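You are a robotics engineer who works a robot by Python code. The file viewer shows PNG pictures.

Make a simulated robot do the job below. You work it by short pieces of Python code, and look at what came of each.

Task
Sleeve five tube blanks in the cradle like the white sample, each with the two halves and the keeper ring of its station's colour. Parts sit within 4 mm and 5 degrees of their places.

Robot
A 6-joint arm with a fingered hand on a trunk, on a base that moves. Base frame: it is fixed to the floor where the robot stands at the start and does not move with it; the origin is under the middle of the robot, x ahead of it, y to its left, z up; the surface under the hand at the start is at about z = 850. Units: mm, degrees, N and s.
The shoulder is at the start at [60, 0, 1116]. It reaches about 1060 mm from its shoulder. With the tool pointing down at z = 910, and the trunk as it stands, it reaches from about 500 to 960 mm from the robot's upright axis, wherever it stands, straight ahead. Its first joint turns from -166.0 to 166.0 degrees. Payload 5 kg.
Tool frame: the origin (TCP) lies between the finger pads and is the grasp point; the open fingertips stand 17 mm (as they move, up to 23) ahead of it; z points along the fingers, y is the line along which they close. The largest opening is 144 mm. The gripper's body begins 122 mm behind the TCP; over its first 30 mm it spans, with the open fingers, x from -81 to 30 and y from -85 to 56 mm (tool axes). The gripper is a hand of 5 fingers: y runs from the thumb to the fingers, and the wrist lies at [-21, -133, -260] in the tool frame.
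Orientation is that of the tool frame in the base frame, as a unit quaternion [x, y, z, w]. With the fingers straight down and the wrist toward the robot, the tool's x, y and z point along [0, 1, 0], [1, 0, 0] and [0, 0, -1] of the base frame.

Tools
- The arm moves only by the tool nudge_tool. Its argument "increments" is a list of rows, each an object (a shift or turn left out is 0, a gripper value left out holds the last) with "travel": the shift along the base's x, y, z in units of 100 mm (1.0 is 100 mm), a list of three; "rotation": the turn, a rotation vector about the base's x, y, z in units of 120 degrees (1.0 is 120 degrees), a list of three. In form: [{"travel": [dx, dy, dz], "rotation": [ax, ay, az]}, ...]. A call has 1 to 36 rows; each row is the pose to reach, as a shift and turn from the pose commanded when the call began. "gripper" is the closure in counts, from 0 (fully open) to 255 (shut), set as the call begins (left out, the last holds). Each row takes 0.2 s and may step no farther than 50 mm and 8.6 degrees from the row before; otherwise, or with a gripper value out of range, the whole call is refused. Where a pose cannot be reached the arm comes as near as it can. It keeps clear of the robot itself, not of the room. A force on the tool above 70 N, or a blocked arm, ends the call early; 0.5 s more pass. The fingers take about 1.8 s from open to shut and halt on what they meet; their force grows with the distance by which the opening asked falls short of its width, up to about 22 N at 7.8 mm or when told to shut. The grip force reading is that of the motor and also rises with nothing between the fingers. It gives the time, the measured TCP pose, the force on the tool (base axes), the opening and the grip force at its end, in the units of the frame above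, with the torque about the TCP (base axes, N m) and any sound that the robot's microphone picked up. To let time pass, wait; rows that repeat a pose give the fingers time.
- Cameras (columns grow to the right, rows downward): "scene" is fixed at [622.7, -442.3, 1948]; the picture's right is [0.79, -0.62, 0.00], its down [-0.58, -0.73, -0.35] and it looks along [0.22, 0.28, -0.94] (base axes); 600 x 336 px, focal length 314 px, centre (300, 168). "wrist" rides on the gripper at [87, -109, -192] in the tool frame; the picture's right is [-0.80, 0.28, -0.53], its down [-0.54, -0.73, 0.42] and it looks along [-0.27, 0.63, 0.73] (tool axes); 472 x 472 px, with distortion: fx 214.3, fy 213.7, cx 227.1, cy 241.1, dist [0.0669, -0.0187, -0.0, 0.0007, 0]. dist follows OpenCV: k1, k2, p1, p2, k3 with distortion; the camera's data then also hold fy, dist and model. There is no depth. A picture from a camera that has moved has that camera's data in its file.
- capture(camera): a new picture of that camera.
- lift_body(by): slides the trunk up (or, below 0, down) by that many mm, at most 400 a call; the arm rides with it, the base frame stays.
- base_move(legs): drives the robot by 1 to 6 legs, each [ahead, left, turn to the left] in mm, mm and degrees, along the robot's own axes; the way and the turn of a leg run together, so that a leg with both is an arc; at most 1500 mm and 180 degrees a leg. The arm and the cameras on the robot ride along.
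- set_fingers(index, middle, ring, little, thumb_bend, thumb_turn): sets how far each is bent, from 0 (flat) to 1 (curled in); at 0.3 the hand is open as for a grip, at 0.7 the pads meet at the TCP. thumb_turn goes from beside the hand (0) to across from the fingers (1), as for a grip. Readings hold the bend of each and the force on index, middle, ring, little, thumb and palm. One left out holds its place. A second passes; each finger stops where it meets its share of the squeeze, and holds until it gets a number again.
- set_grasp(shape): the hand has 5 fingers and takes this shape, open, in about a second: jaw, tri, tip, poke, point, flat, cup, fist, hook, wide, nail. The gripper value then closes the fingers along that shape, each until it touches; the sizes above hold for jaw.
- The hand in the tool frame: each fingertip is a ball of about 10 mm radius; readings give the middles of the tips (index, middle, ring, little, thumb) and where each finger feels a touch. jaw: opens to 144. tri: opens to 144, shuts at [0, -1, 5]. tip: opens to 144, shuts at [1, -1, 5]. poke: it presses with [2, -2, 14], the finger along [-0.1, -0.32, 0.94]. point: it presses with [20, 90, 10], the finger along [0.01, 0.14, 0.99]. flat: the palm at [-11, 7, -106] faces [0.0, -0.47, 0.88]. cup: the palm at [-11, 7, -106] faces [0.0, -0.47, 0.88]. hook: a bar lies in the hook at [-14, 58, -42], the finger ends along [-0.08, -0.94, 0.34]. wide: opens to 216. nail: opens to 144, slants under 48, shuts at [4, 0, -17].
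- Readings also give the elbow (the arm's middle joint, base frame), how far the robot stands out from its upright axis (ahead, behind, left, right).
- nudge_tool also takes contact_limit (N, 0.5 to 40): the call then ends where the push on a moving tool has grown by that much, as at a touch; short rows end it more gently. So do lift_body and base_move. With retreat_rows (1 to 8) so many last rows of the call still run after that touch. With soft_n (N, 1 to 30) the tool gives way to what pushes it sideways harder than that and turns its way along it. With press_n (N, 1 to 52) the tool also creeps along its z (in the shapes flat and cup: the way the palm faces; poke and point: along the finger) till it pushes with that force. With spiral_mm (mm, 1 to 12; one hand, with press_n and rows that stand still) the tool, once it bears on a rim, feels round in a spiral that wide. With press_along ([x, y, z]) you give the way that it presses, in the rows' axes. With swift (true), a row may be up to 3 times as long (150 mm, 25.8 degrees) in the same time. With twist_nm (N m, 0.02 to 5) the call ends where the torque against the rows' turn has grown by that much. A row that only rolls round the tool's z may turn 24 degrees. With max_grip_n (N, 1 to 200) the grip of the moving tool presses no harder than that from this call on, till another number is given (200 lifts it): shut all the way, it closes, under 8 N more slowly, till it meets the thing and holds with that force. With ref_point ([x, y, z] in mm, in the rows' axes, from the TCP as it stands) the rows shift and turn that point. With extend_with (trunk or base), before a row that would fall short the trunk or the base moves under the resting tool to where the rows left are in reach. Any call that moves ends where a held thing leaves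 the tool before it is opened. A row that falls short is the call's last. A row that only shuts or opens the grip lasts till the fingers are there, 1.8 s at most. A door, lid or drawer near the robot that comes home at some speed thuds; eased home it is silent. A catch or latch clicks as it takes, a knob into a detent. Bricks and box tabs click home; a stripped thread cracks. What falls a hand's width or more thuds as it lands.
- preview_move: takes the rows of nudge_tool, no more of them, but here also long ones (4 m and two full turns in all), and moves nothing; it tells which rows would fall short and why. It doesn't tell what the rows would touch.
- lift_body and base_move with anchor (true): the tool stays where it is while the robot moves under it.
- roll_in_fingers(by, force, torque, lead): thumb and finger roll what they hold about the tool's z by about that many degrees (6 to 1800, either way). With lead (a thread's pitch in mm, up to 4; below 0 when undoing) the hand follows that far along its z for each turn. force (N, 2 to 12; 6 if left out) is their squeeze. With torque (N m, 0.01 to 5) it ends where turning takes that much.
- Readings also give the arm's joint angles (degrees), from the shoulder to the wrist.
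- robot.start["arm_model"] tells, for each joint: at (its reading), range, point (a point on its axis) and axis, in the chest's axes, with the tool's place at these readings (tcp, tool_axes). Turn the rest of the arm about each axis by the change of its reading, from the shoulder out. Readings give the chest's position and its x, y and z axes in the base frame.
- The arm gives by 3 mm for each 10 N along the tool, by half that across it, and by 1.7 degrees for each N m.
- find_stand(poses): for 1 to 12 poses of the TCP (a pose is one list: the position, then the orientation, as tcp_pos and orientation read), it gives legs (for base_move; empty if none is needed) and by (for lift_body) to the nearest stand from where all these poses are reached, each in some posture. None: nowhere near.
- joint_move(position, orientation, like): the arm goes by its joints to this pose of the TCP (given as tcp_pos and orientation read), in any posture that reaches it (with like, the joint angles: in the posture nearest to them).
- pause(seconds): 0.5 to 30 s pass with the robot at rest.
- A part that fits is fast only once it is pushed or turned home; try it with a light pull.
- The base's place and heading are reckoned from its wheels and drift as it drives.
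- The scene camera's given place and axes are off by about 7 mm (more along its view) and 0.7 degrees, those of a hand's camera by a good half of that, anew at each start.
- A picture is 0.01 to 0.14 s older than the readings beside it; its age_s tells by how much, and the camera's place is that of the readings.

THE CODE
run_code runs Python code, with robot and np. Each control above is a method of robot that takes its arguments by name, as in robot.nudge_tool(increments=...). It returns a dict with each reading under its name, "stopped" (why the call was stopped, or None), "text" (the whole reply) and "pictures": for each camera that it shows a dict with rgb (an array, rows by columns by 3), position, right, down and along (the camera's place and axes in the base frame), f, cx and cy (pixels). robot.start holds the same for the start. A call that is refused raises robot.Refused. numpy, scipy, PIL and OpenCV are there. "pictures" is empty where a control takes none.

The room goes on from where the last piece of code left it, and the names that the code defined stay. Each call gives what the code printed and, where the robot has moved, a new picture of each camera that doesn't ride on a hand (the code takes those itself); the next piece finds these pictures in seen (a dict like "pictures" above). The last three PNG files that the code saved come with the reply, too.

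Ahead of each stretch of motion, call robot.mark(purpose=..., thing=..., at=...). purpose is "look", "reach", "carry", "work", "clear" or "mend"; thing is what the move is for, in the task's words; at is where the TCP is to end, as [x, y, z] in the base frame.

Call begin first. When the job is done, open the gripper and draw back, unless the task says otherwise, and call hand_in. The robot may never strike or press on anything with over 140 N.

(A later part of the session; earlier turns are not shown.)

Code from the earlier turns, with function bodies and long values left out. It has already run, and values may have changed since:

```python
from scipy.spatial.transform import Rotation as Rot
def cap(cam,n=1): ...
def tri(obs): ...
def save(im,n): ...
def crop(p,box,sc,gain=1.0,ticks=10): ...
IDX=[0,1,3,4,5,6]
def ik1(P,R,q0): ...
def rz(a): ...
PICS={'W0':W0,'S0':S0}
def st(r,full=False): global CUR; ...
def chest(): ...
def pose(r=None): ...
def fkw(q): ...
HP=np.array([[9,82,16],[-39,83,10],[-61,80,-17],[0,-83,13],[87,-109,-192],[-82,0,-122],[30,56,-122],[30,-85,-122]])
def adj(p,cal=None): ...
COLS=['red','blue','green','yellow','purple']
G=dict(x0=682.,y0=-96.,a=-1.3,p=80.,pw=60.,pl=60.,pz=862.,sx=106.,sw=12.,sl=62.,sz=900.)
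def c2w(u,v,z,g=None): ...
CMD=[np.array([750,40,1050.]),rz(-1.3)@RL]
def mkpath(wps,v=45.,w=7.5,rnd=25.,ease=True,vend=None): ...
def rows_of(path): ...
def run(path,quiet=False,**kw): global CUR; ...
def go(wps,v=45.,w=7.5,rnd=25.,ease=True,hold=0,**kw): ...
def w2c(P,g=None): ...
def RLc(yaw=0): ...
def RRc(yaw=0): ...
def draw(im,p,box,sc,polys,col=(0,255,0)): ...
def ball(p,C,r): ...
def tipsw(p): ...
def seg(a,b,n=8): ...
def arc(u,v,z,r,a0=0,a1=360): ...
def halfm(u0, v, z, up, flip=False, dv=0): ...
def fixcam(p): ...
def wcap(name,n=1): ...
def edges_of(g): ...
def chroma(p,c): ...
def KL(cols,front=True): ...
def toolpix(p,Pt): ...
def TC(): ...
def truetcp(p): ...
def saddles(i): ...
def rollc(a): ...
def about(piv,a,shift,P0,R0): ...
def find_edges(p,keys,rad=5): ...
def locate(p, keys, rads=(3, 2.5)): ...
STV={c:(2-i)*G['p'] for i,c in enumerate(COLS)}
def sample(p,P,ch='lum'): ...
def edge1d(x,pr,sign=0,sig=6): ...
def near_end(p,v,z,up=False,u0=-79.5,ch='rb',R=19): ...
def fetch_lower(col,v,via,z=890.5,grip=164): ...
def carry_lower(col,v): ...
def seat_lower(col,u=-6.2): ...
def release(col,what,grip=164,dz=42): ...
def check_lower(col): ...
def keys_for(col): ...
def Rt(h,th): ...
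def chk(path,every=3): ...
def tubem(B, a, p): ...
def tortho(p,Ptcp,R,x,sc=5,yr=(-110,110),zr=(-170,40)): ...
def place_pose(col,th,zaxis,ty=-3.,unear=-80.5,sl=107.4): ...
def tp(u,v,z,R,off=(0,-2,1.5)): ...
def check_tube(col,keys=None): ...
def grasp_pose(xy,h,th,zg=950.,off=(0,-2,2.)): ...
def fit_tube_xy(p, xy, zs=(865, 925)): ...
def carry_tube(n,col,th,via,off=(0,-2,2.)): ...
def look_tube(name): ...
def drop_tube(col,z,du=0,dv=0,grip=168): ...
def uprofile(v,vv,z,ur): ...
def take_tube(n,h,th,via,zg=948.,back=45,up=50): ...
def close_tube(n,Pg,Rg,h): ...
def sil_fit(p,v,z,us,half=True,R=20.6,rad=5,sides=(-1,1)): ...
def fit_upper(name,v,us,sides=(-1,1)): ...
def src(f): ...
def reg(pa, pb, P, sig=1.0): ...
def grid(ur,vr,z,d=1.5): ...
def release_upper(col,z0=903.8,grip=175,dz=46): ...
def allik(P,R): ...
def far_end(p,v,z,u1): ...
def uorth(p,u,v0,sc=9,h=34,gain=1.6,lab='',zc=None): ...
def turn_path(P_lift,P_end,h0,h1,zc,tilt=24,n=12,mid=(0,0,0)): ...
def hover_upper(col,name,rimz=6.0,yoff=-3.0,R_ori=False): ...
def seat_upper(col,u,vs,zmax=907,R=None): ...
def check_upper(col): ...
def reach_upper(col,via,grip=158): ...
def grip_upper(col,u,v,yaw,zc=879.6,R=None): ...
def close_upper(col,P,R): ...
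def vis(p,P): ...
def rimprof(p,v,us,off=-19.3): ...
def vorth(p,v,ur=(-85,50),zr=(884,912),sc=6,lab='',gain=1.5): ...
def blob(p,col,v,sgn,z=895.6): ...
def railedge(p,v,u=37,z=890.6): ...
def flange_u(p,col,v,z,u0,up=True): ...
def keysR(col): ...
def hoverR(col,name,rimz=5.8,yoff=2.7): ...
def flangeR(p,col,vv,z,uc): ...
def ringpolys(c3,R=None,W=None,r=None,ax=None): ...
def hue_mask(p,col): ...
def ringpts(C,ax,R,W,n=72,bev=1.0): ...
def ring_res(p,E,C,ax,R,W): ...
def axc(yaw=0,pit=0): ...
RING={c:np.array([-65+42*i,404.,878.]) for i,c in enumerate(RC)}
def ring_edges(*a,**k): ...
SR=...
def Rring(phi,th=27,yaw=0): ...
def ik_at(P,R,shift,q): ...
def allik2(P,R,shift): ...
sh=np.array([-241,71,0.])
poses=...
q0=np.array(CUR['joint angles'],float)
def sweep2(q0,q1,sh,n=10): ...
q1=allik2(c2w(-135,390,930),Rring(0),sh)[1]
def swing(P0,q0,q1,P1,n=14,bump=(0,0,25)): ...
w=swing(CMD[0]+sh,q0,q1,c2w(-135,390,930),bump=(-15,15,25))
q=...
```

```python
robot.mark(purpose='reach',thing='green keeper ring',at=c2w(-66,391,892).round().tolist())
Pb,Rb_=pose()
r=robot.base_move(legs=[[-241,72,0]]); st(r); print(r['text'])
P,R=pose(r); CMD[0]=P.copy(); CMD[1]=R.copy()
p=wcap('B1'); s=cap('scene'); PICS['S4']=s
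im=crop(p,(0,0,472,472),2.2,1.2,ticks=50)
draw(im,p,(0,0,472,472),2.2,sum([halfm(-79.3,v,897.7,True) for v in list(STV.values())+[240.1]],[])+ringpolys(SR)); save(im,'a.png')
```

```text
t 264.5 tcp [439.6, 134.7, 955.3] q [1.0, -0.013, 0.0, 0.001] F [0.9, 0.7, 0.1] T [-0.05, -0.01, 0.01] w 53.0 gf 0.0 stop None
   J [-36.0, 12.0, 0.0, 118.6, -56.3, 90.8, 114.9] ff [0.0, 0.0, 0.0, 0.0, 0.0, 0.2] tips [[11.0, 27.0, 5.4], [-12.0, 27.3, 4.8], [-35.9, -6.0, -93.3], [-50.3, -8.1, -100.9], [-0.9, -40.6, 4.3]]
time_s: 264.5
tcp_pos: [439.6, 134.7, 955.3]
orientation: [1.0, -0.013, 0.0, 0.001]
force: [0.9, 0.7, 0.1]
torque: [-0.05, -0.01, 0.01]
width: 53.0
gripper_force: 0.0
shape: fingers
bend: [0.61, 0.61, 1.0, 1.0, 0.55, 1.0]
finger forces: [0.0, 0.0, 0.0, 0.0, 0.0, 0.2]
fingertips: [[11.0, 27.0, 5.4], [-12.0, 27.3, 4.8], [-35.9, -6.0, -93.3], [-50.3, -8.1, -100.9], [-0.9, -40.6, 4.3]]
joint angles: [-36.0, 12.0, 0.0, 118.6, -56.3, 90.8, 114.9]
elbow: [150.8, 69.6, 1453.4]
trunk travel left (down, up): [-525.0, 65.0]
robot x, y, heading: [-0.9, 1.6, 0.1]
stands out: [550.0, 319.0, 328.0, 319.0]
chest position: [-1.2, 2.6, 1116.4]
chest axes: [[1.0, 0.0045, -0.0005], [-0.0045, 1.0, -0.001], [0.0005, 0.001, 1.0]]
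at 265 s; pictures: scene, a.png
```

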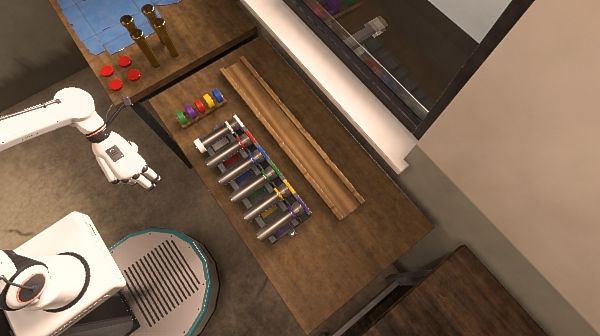

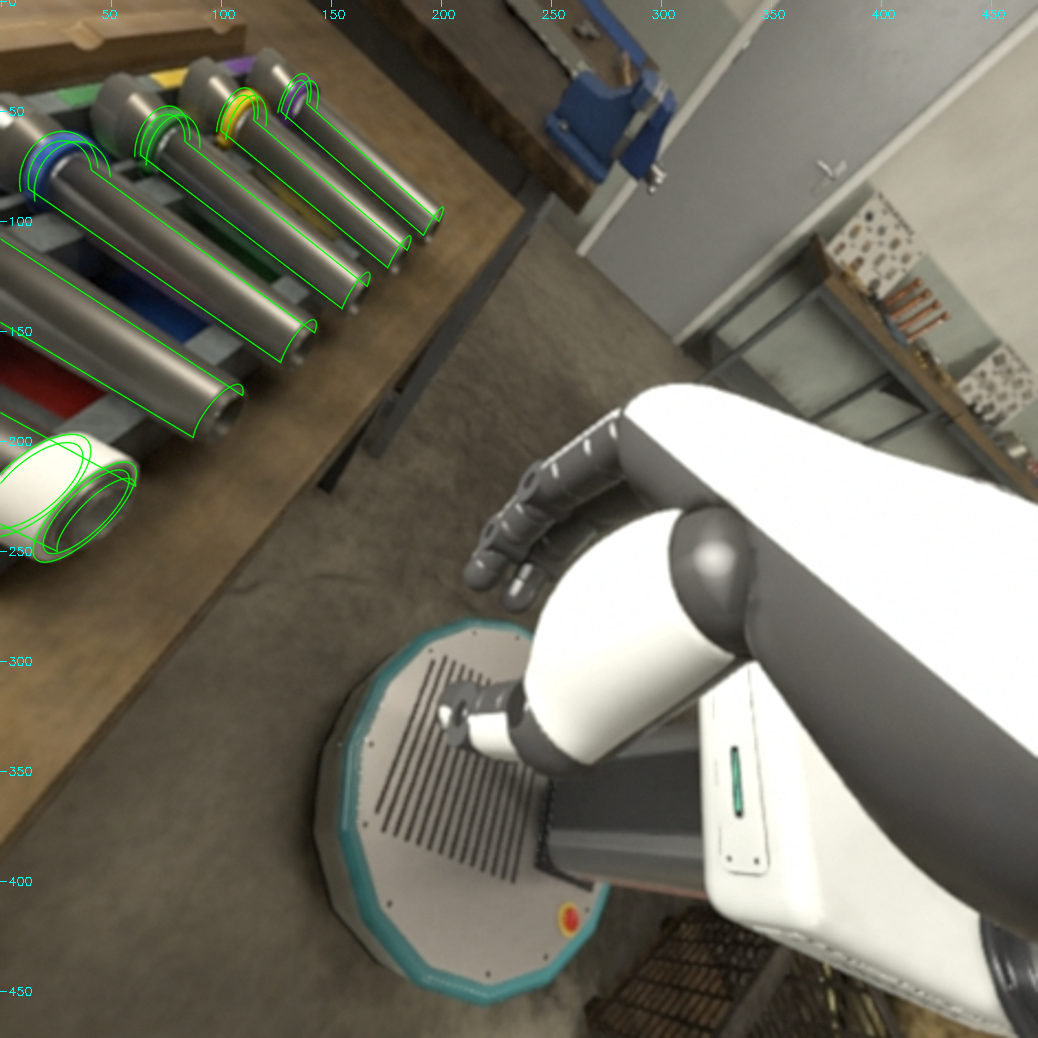

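```python
q0=np.array(CUR['joint angles'],float); Z3=np.zeros(3)
Pe=c2w(-122,391,915); q1=allik2(Pe,Rring(0),Z3); print([q.round() for q in q1]); q1=[q for q in q1 if q[5]>0][0]
CMD[1]=RRc()
w=swing(CMD[0],q0,q1,Pe,bump=(-10,15,30)); w[-1]=(Pe,Rring(0))
w+=[(c2w(-108,391,896),Rring(0)),(c2w(-96,391,893),Rring(0))]
path=mkpath(w,25,7.8); chk(path,3)
pv=robot.preview_move(increments=rows_of(path)); print(pv['text'])
```

```text
[array([-30.,  22.,   0., 140.,   6., -59., -54.]), array([-30.,  22.,   0., 140., 154.,  59.,  95.])]
0 [441. 139. 957.] [-34.  13. 116. -54.  91. 112.] cam [ 541.  235. 1149.] wr [ 437.  263. 1222.]
3 [453. 163. 964.] [-24.  19. 105. -39.  99.  97.] cam [ 605.  187. 1144.] wr [ 526.  213. 1243.]
6 [466. 188. 968.] [-14.  25.  98. -25. 107.  89.] cam [ 643.  126. 1112.] wr [ 589.  141. 1229.]
9 [480. 211. 968.] [ -7.  29.  98.  -9. 109.  87.] cam [ 644.   68. 1064.] wr [ 609.   69. 1189.]
12 [496. 232. 965.] [ -1.  30. 105.  11. 104.  90.] cam [ 608.   28. 1011.] wr [ 585.   13. 1138.]
15 [512. 251. 959.] [  2.  29. 117.  35.  95.  94.] cam [545.  16. 966.] wr [ 527.   -9. 1092.]
18 [530. 269. 949.] [ -1.  26. 130.  64.  84.  95.] cam [471.  39. 936.] wr [ 454.    9. 1061.]
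21 [549. 284. 935.] [-11.  23. 139. 101.  74.  95.] cam [406.  96. 922.] wr [ 388.   67. 1047.]
24 [569. 298. 919.] [-27.  22. 141. 145.  62.  95.] cam [364. 178. 923.] wr [ 351.  154. 1050.]
27 [599. 300. 893.] [-28.  28. 135. 151.  61.  95.] cam [385. 197. 903.] wr [ 373.  173. 1030.]
rows 28 min margin 5.6 max err 0.0 max step 15.2
every row is in reach
fingertips at the last pose, as now bent (base frame): [[598.0, 326.0, 880.0], [609.0, 326.0, 901.0], [532.0, 295.0, 967.0], [533.0, 293.0, 984.0], [602.0, 259.0, 892.0]]
at 265 s; pictures: scene
```

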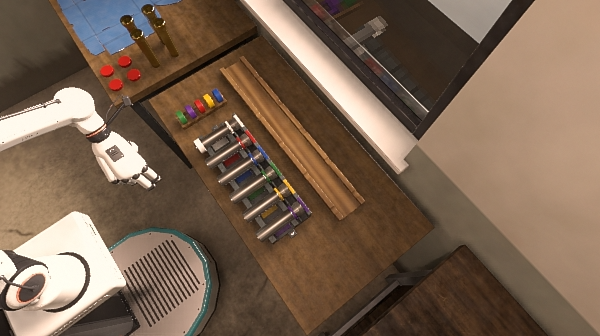

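```python
r=run(path,gripper=141)
p=wcap('pr_green')
im=crop(p,(0,0,472,472),2.2,1.2,ticks=50)
draw(im,p,(0,0,472,472),2.2,ringpolys(SR,27,20,21.4)+ringpolys(RING['green'],r=21.4)+ringpolys(RING['blue'],r=21.4)); save(im,'a.png')
```

```text
t 270.5 tcp [600.4, 300.2, 893.3] q [0.011, 0.853, -0.008, 0.522] F [0.1, 0.6, -0.2] T [-0.01, -0.01, -0.01] w 64.2 gf 0.1 stop None
   J [-28.2, 27.6, 0.0, 135.2, 151.4, 60.7, 94.6] ff [0.0, 0.1, 0.1, 0.0, 0.0, 0.0] tips [[12.5, 41.5, 6.1], [-11.9, 41.5, 5.2], [-36.2, -10.2, -79.0], [-51.6, -10.9, -87.9], [-0.4, -44.0, 4.2]]
   err [ 1.6 -0.   0.3] [-0.12  0.07 -0.06] uvz [-94.4 391.  893.3]
at 270 s; pictures: scene, a.png
```

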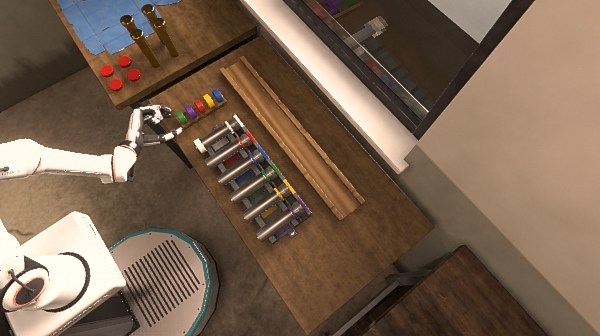

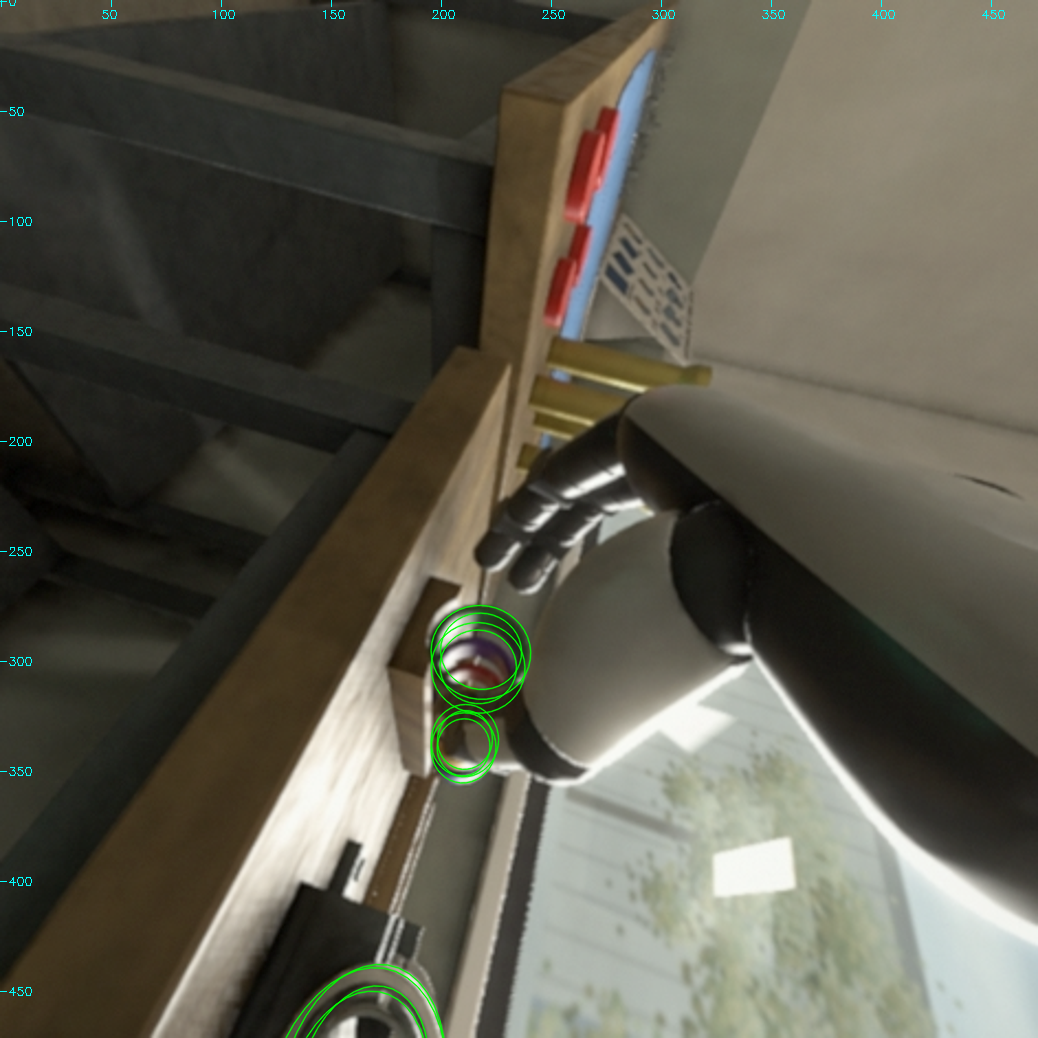

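```python
box=(165,240,265,360); a=crop(p,box,8,1.8); b=a.copy(); draw(b,p,box,8,ringpolys(RING['green'],r=21.4)+[seg(c2w(-80,362.5,868.5),c2w(-80,419,868.5)),seg(c2w(-80,362.5,868.5),c2w(118,362.5,868.5)),seg(c2w(-80,362.5,849.7),c2w(-80,419,849.7))])
save(np.hstack([a,b]),'a.png')
box=(110,370,230,472); a=crop(p,box,7,1.8); b=a.copy(); draw(b,p,box,7,ringpolys(SR,26.6,20,21.4)+[arc(-81.5,240.1,897.9,17.8)]); save(np.hstack([a,b]),'b.png')
```

```text
at 270 s; pictures: a.png, b.png
```

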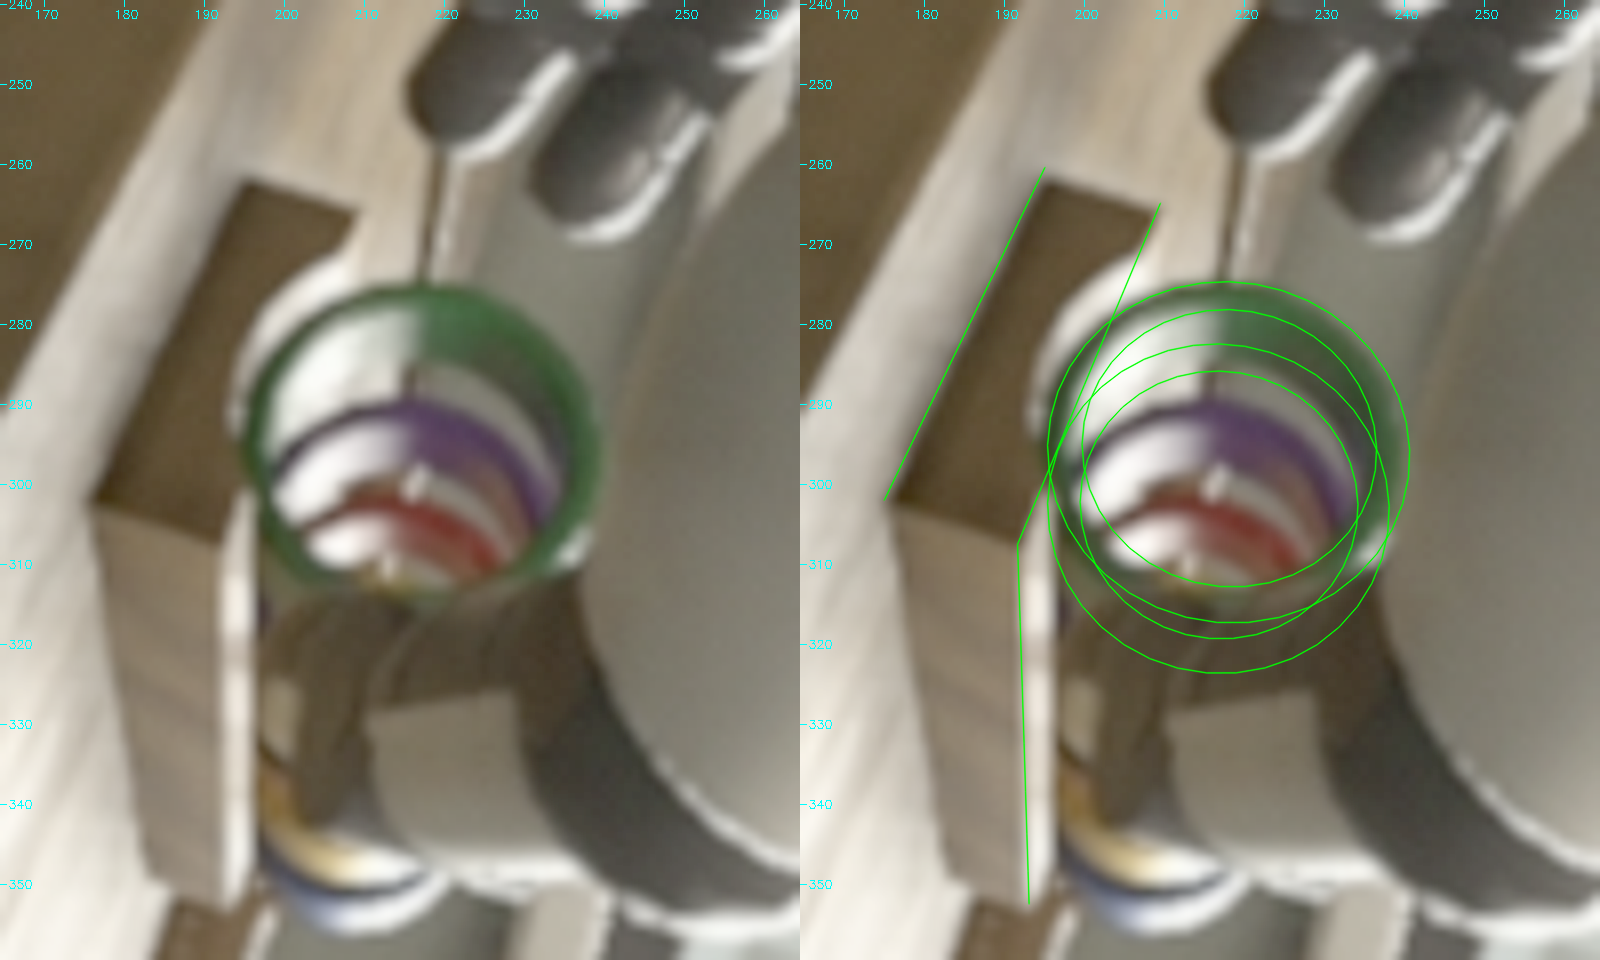

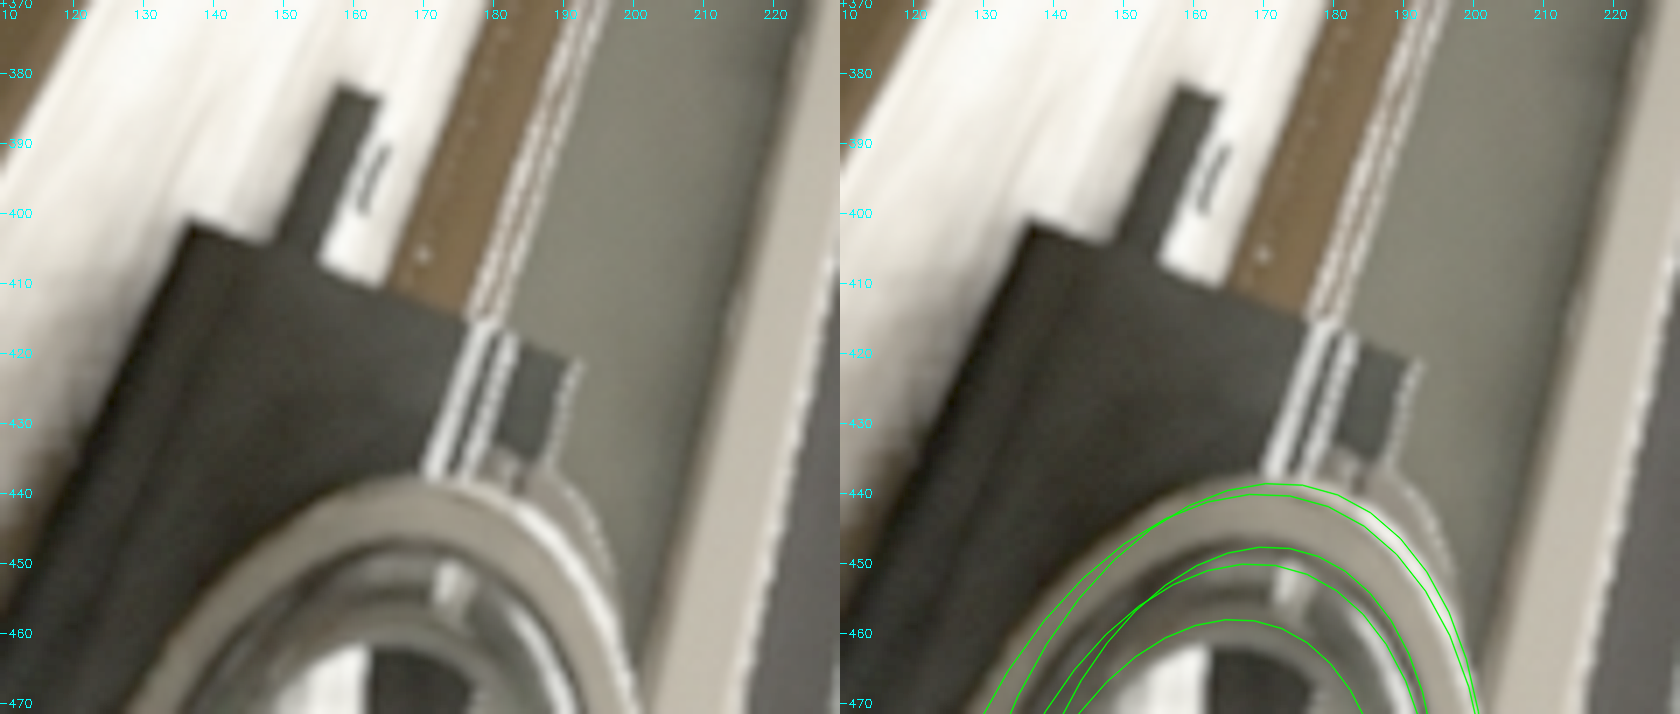

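```python
RT=np.array([-.45,-1.,6.])   # ring centre in the tool frame
def ring_tcp(c3,R,rt=None): return c2w(*c3)-R@(RT if rt is None else rt)
R0=Rring(0)
C=RING['green']+[-.7,0,-.7]
r=go([(ring_tcp(C,R0),R0)],v=10,ease=False,contact_limit=4)
p=wcap('gr_green')
if not r['stopped']:
    r=run([tuple(CMD)]*3,gripper=255,max_grip_n=14); print(r.get('touch'))
p=wcap('kr_green')
box=(170,220,270,330); a=crop(PICS['gr_green'],box,8,1.8); b=crop(p,box,8,1.8); draw(b,p,box,8,ringpolys(RING['green']+[0,0,-.7],r=21.4))
save(np.hstack([a,b]),'a.png')
```

```text
t 272.0 tcp [627.5, 300.4, 892.1] q [0.011, 0.853, -0.007, 0.522] F [0.3, -0.2, -0.1] T [0.02, -0.01, 0.02] w 64.2 gf 0.2 stop None
   J [-25.9, 29.6, 0.0, 131.0, 148.9, 58.4, 96.9] ff [0.0, 0.0, 0.0, 0.0, 0.0, 0.0] tips [[12.5, 41.5, 6.1], [-11.9, 41.5, 5.2], [-36.2, -10.2, -79.0], [-51.6, -10.9, -87.9], [-0.4, -44.0, 4.2]]
   err [-0.7  0.8  0.5] [-0.02  0.07  0.  ] uvz [-67.3 391.9 892.1] 
t 273.7 tcp [627.4, 300.5, 892.1] q [0.011, 0.853, -0.006, 0.522] F [-0.2, -0.4, 0.5] T [0.01, -0.02, 0.01] w 47.2 gf 14.1 stop None
   J [-25.9, 29.6, 0.0, 131.0, 149.0, 58.5, 96.8] ff [6.3, 7.3, 0.0, 0.0, 13.8, 0.0] tips [[12.0, 31.9, 4.5], [-11.4, 32.2, 4.2], [-35.6, -9.7, -86.2], [-51.0, -10.1, -93.7], [-0.4, -36.2, 4.8]]
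   err [-0.8  0.9  0.5] [0.07 0.07 0.06] uvz [-67.4 392.  892.1] 
[[10.1, 25.5, 3.5], [-9.8, 23.4, 5.7], None, None, [0.8, -27.9, 3.6]]
at 274 s; pictures: scene, a.png
```

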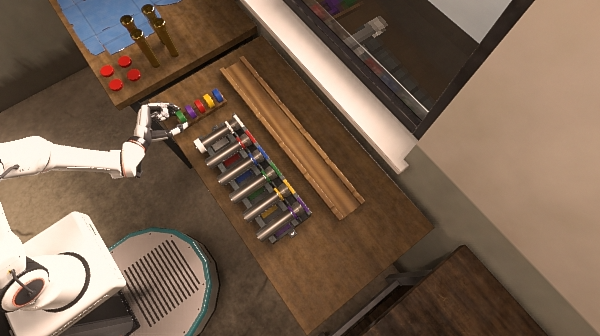

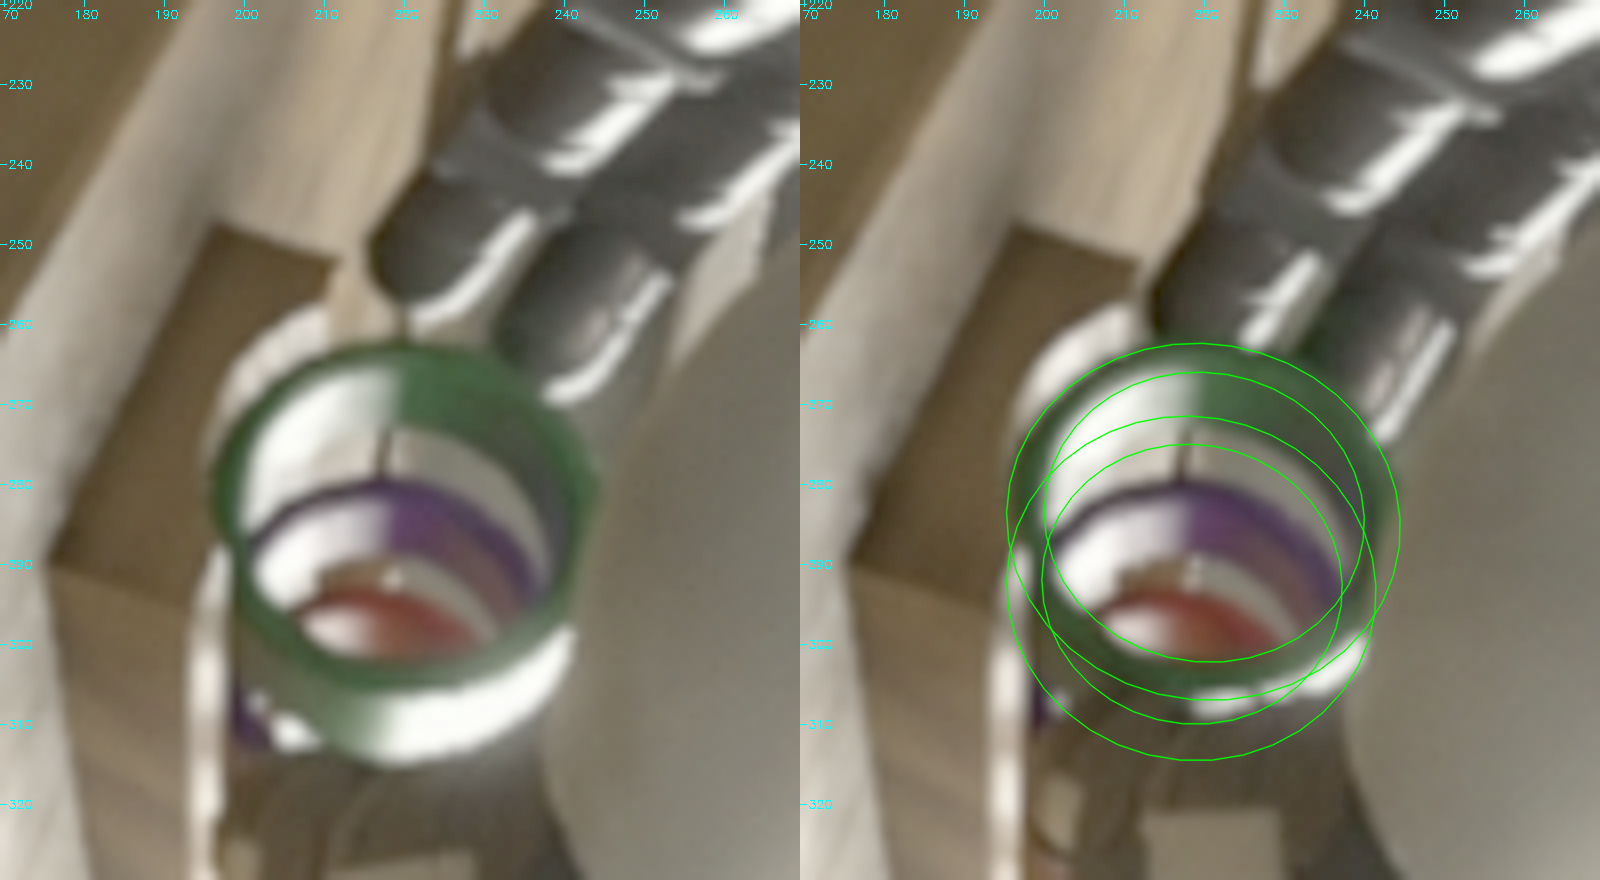

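```python
PHI=33
def ring_wps(lst,rt=None,th=27): return [(ring_tcp(c,Rring(phi,th),rt),Rring(phi,th)) for c,phi in lst]
v=STV['green']; c=RING['green']
wps=ring_wps([((c[0]-3,390,906),0),((-112,372,918),2),((-118,v+50,908),PHI-2),((-112,v,898.5),PHI),((-98,v,898.3),PHI)])
path=mkpath(wps,36,7.5); chk(path,3)
robot.mark(purpose='carry',thing='green keeper ring',at=ring_tcp((-65.3,v,898),Rring(PHI)).round().tolist())
r=run(path+[path[-1]]); print(r.get('touch'))
p=wcap('hr_green')
TE={'red':-82.7,'blue':-83.3,'green':-83,'yellow':-81,'purple':-81.3}
def ends(): return [arc(TE[c],STV[c],897.7,17.8) for c in COLS]+[arc(-79.8,STV[c],897.7,20.6) for c in COLS]
im=crop(p,(0,0,472,472),2.2,1.4,ticks=50); draw(im,p,(0,0,472,472),2.2,ends()+ringpolys(SR,26.6,20,21.4)); save(im,'a.png')
T,R=truetcp(p); cc=w2c(T+R@RT); print(cc)
box=(170,220,270,340); a=crop(p,box,8,1.8); b=a.copy(); draw(b,p,box,8,ringpolys(cc,r=21.4)); draw(b,p,box,8,ends(),(255,255,0)); save(np.hstack([a,b]),'b.png')
```

```text
0 [625. 299. 906.] [-26.  27. 132. 149.  57.  98.] cam [412. 196. 915.] wr [ 399.  172. 1043.]
3 [575. 239. 919.] [-18.  22. 144. 136.  70.  98.] cam [362. 136. 917.] wr [ 349.   99. 1041.]
6 [570. 136. 916.] [  5.  27. 146. 106.  88.  99.] cam [357.  34. 897.] wr [ 344.  -22. 1013.]
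9 [566.  34. 913.] [ 27.  34. 140.  79. 100. 100.] cam [352. -64. 877.] wr [ 339. -138.  982.]
12 [565. -69. 905.] [ 42.  43. 127.  60. 109. 105.] cam [ 352. -161.  855.] wr [ 338. -248.  950.]
14 [581. -91. 901.] [ 43.  46. 122.  59. 110. 108.] cam [ 368. -182.  850.] wr [ 354. -271.  943.]
rows 15 min margin 0.8 max err 0.0 max step 10.2
t 277.7 tcp [578.7, -91.0, 900.3] q [0.16, 0.816, 0.236, 0.503] F [0.5, 0.8, -0.7] T [0.03, 0.02, -0.02] w 45.8 gf 13.5 stop None
   J [43.4, 45.3, 0.0, 123.0, 58.3, 110.3, 107.6] ff [6.2, 6.8, 0.0, 0.1, 13.5, 0.0] tips [[12.0, 31.9, 4.5], [-11.2, 31.3, 5.2], [-35.3, -5.1, -92.8], [-52.1, -7.7, -100.7], [-0.1, -36.5, 4.0]]
   err [-2.4 -0.1 -0.5] [ 0.1   0.15 -0.03] uvz [-1.059e+02 -6.000e-01  9.003e+02] 
[[10.3, 23.7, 3.8], [-9.3, 24.3, 6.1], None, None, [1.7, -27.7, 5.1]]
[-1.00045633e+02 -2.52440800e-01  8.97127409e+02]
at 278 s; pictures: scene, a.png, b.png
```

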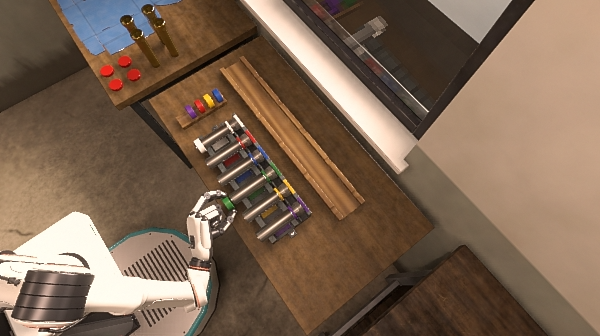

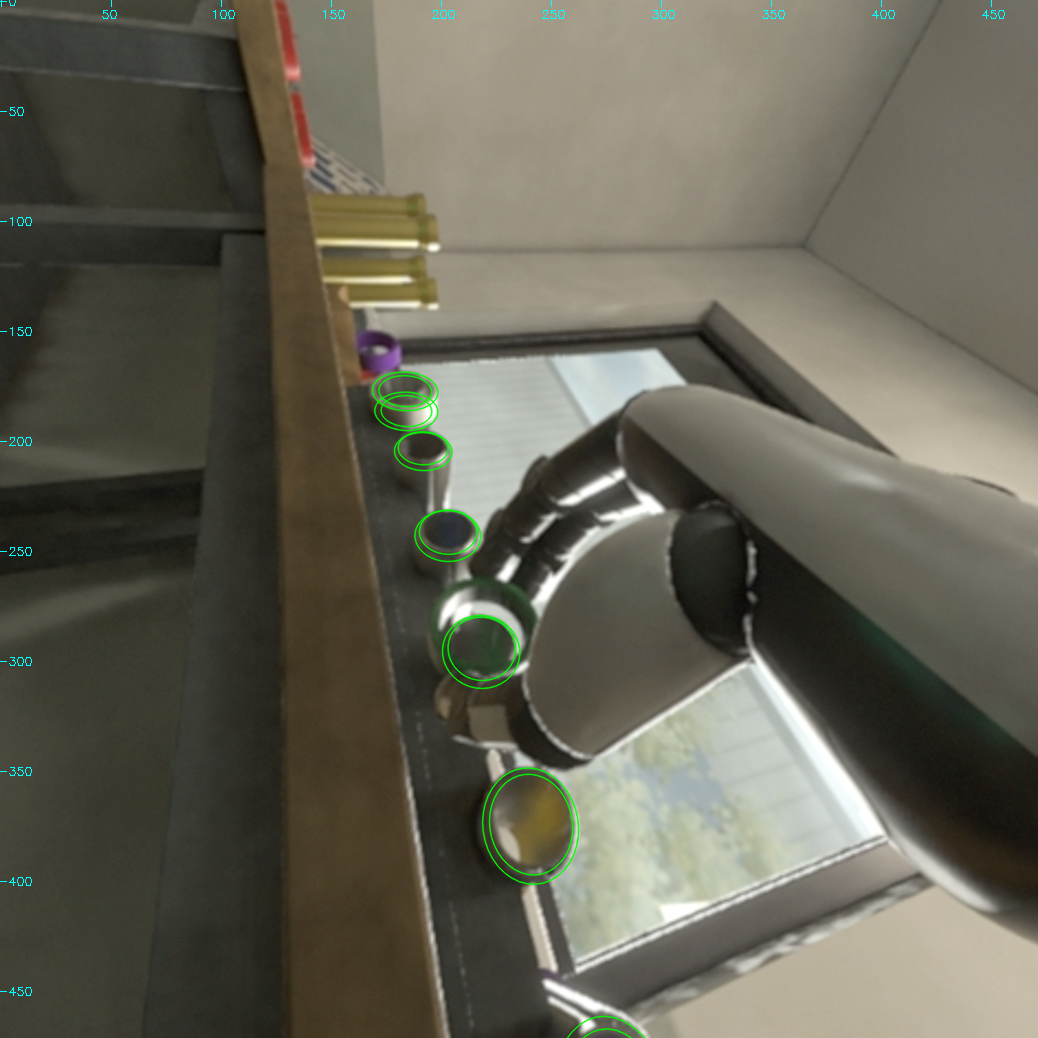

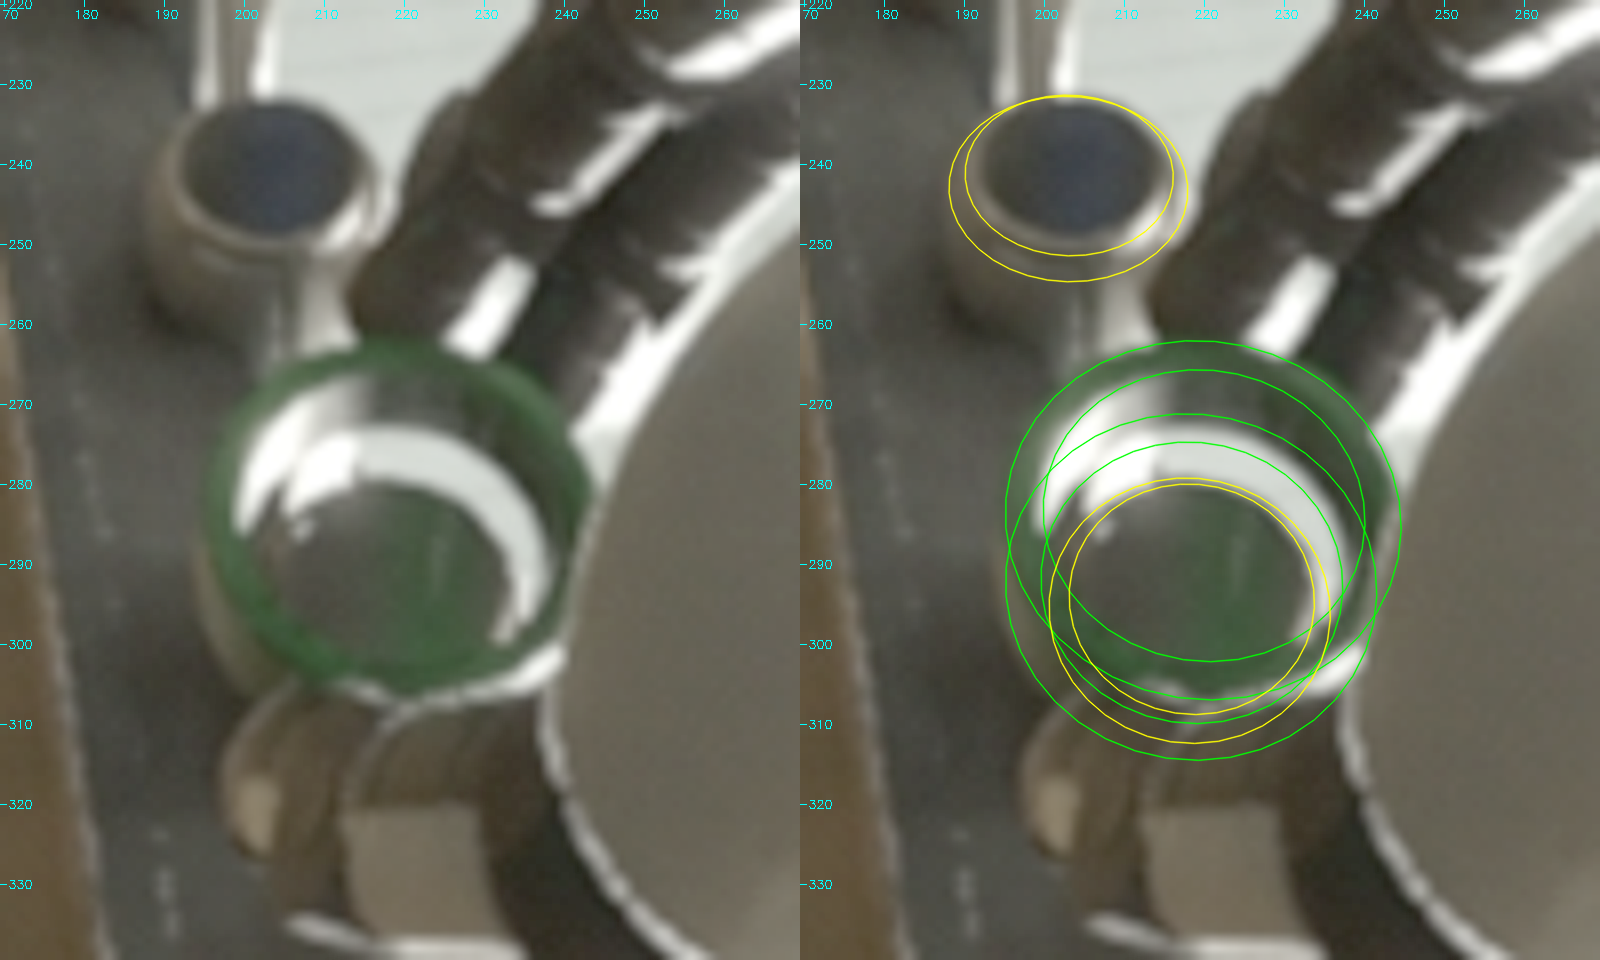

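```python
def ring_view(name,extra=()):
    p=wcap(name); T,R=truetcp(p); cc=w2c(T+R@RT); print('ring centre',cc.round(2),'cmd',w2c(CMD[0]+CMD[1]@RT).round(2))
    box=(170,220,270,340); a=crop(p,box,8,1.8); b=a.copy(); draw(b,p,box,8,ringpolys(cc,r=21.4)[:2]); draw(b,p,box,8,ends(),(255,255,0)); save(np.hstack([a,b]),'b.png')
    return p,cc
R=Rring(PHI)
r=go([(ring_tcp((-90.5,v,898.3),R),R)],v=4,ease=False,contact_limit=2.5)
p,cc=ring_view('ir_green')
```

```text
t 278.6 tcp [587.5, -91.6, 899.7] q [0.16, 0.816, 0.236, 0.503] F [-0.2, -0.4, -0.9] T [-0.02, 0.0, -0.01] w 45.8 gf 14.0 stop None
   J [42.6, 45.6, 0.0, 121.9, 59.2, 110.0, 108.6] ff [6.2, 6.9, 0.1, 0.1, 13.5, 0.0] tips [[12.0, 31.9, 4.5], [-11.2, 31.3, 5.2], [-35.3, -5.1, -92.8], [-52.1, -7.7, -100.7], [-0.1, -36.5, 4.0]]
   err [-1.1 -0.5 -1.1] [ 0.1   0.15 -0.03] uvz [-97.1  -1.  899.7] 
ring centre [-9.1210e+01 -6.7000e-01  8.9733e+02] cmd [-90.5   0.  898.3]
at 279 s; pictures: scene, b.png
```

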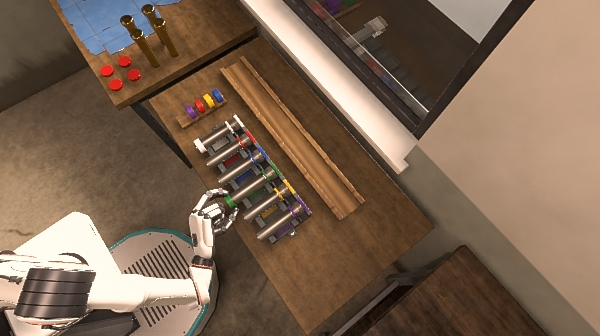

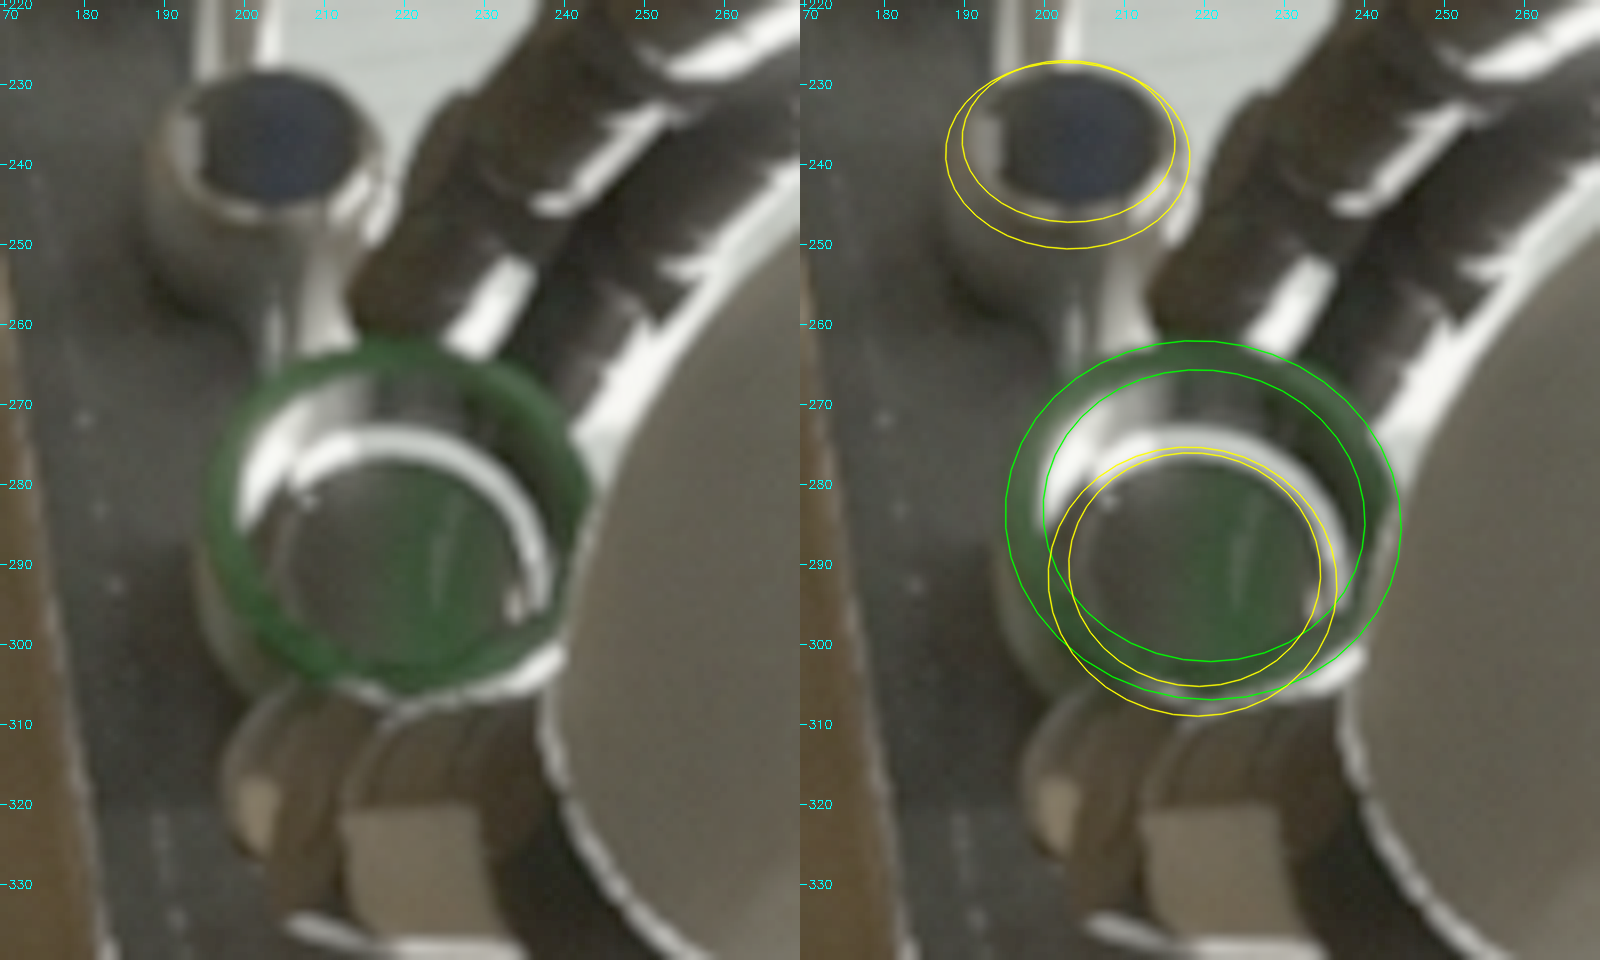

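```python
r=go([(ring_tcp((-62,v+.2,898.5),R),R)],v=4,ease=False,contact_limit=4); print(r.get('touch'))
p,cc=ring_view('sr_green')
s=cap('scene'); save(crop(s,(185,150,295,240),10,1.2),'a.png')
```

```text
t 280.8 tcp [611.5, -92.6, 901.2] q [0.16, 0.816, 0.234, 0.504] F [-0.5, -0.4, -0.9] T [-0.02, 0.01, 0.0] w 44.3 gf 13.3 stop stopped in row 8: the force on the tool changed by as much as was asked; the commanded pose now lies on the row's line, as far along as the tool got
   J [40.5, 46.5, 0.0, 118.9, 61.9, 108.9, 111.2] ff [5.8, 6.4, 0.0, 0.0, 14.6, 0.0] tips [[13.8, 31.6, 6.2], [-13.0, 30.9, 6.5], [-35.3, -5.1, -92.8], [-52.1, -7.7, -100.7], [0.0, -35.6, 4.5]]
   TEXT: time_s: 280.8 | stopped in row 8: the force on the tool changed by as much as was asked; the commanded pose now lies on the row's line, as far along as the tool got
   err [-5.6 -1.   0.2] [-0.11  0.09 -0.17] uvz [-73.1  -1.3 901.2] 
[[10.0, 24.9, 5.2], [-10.7, 24.4, 7.3], None, None, [0.1, -28.2, 4.7]]
ring centre [-67.28  -1.01 897.37] cmd [-67.53  -0.94 898.7 ]
at 281 s; pictures: scene, b.png, a.png
```

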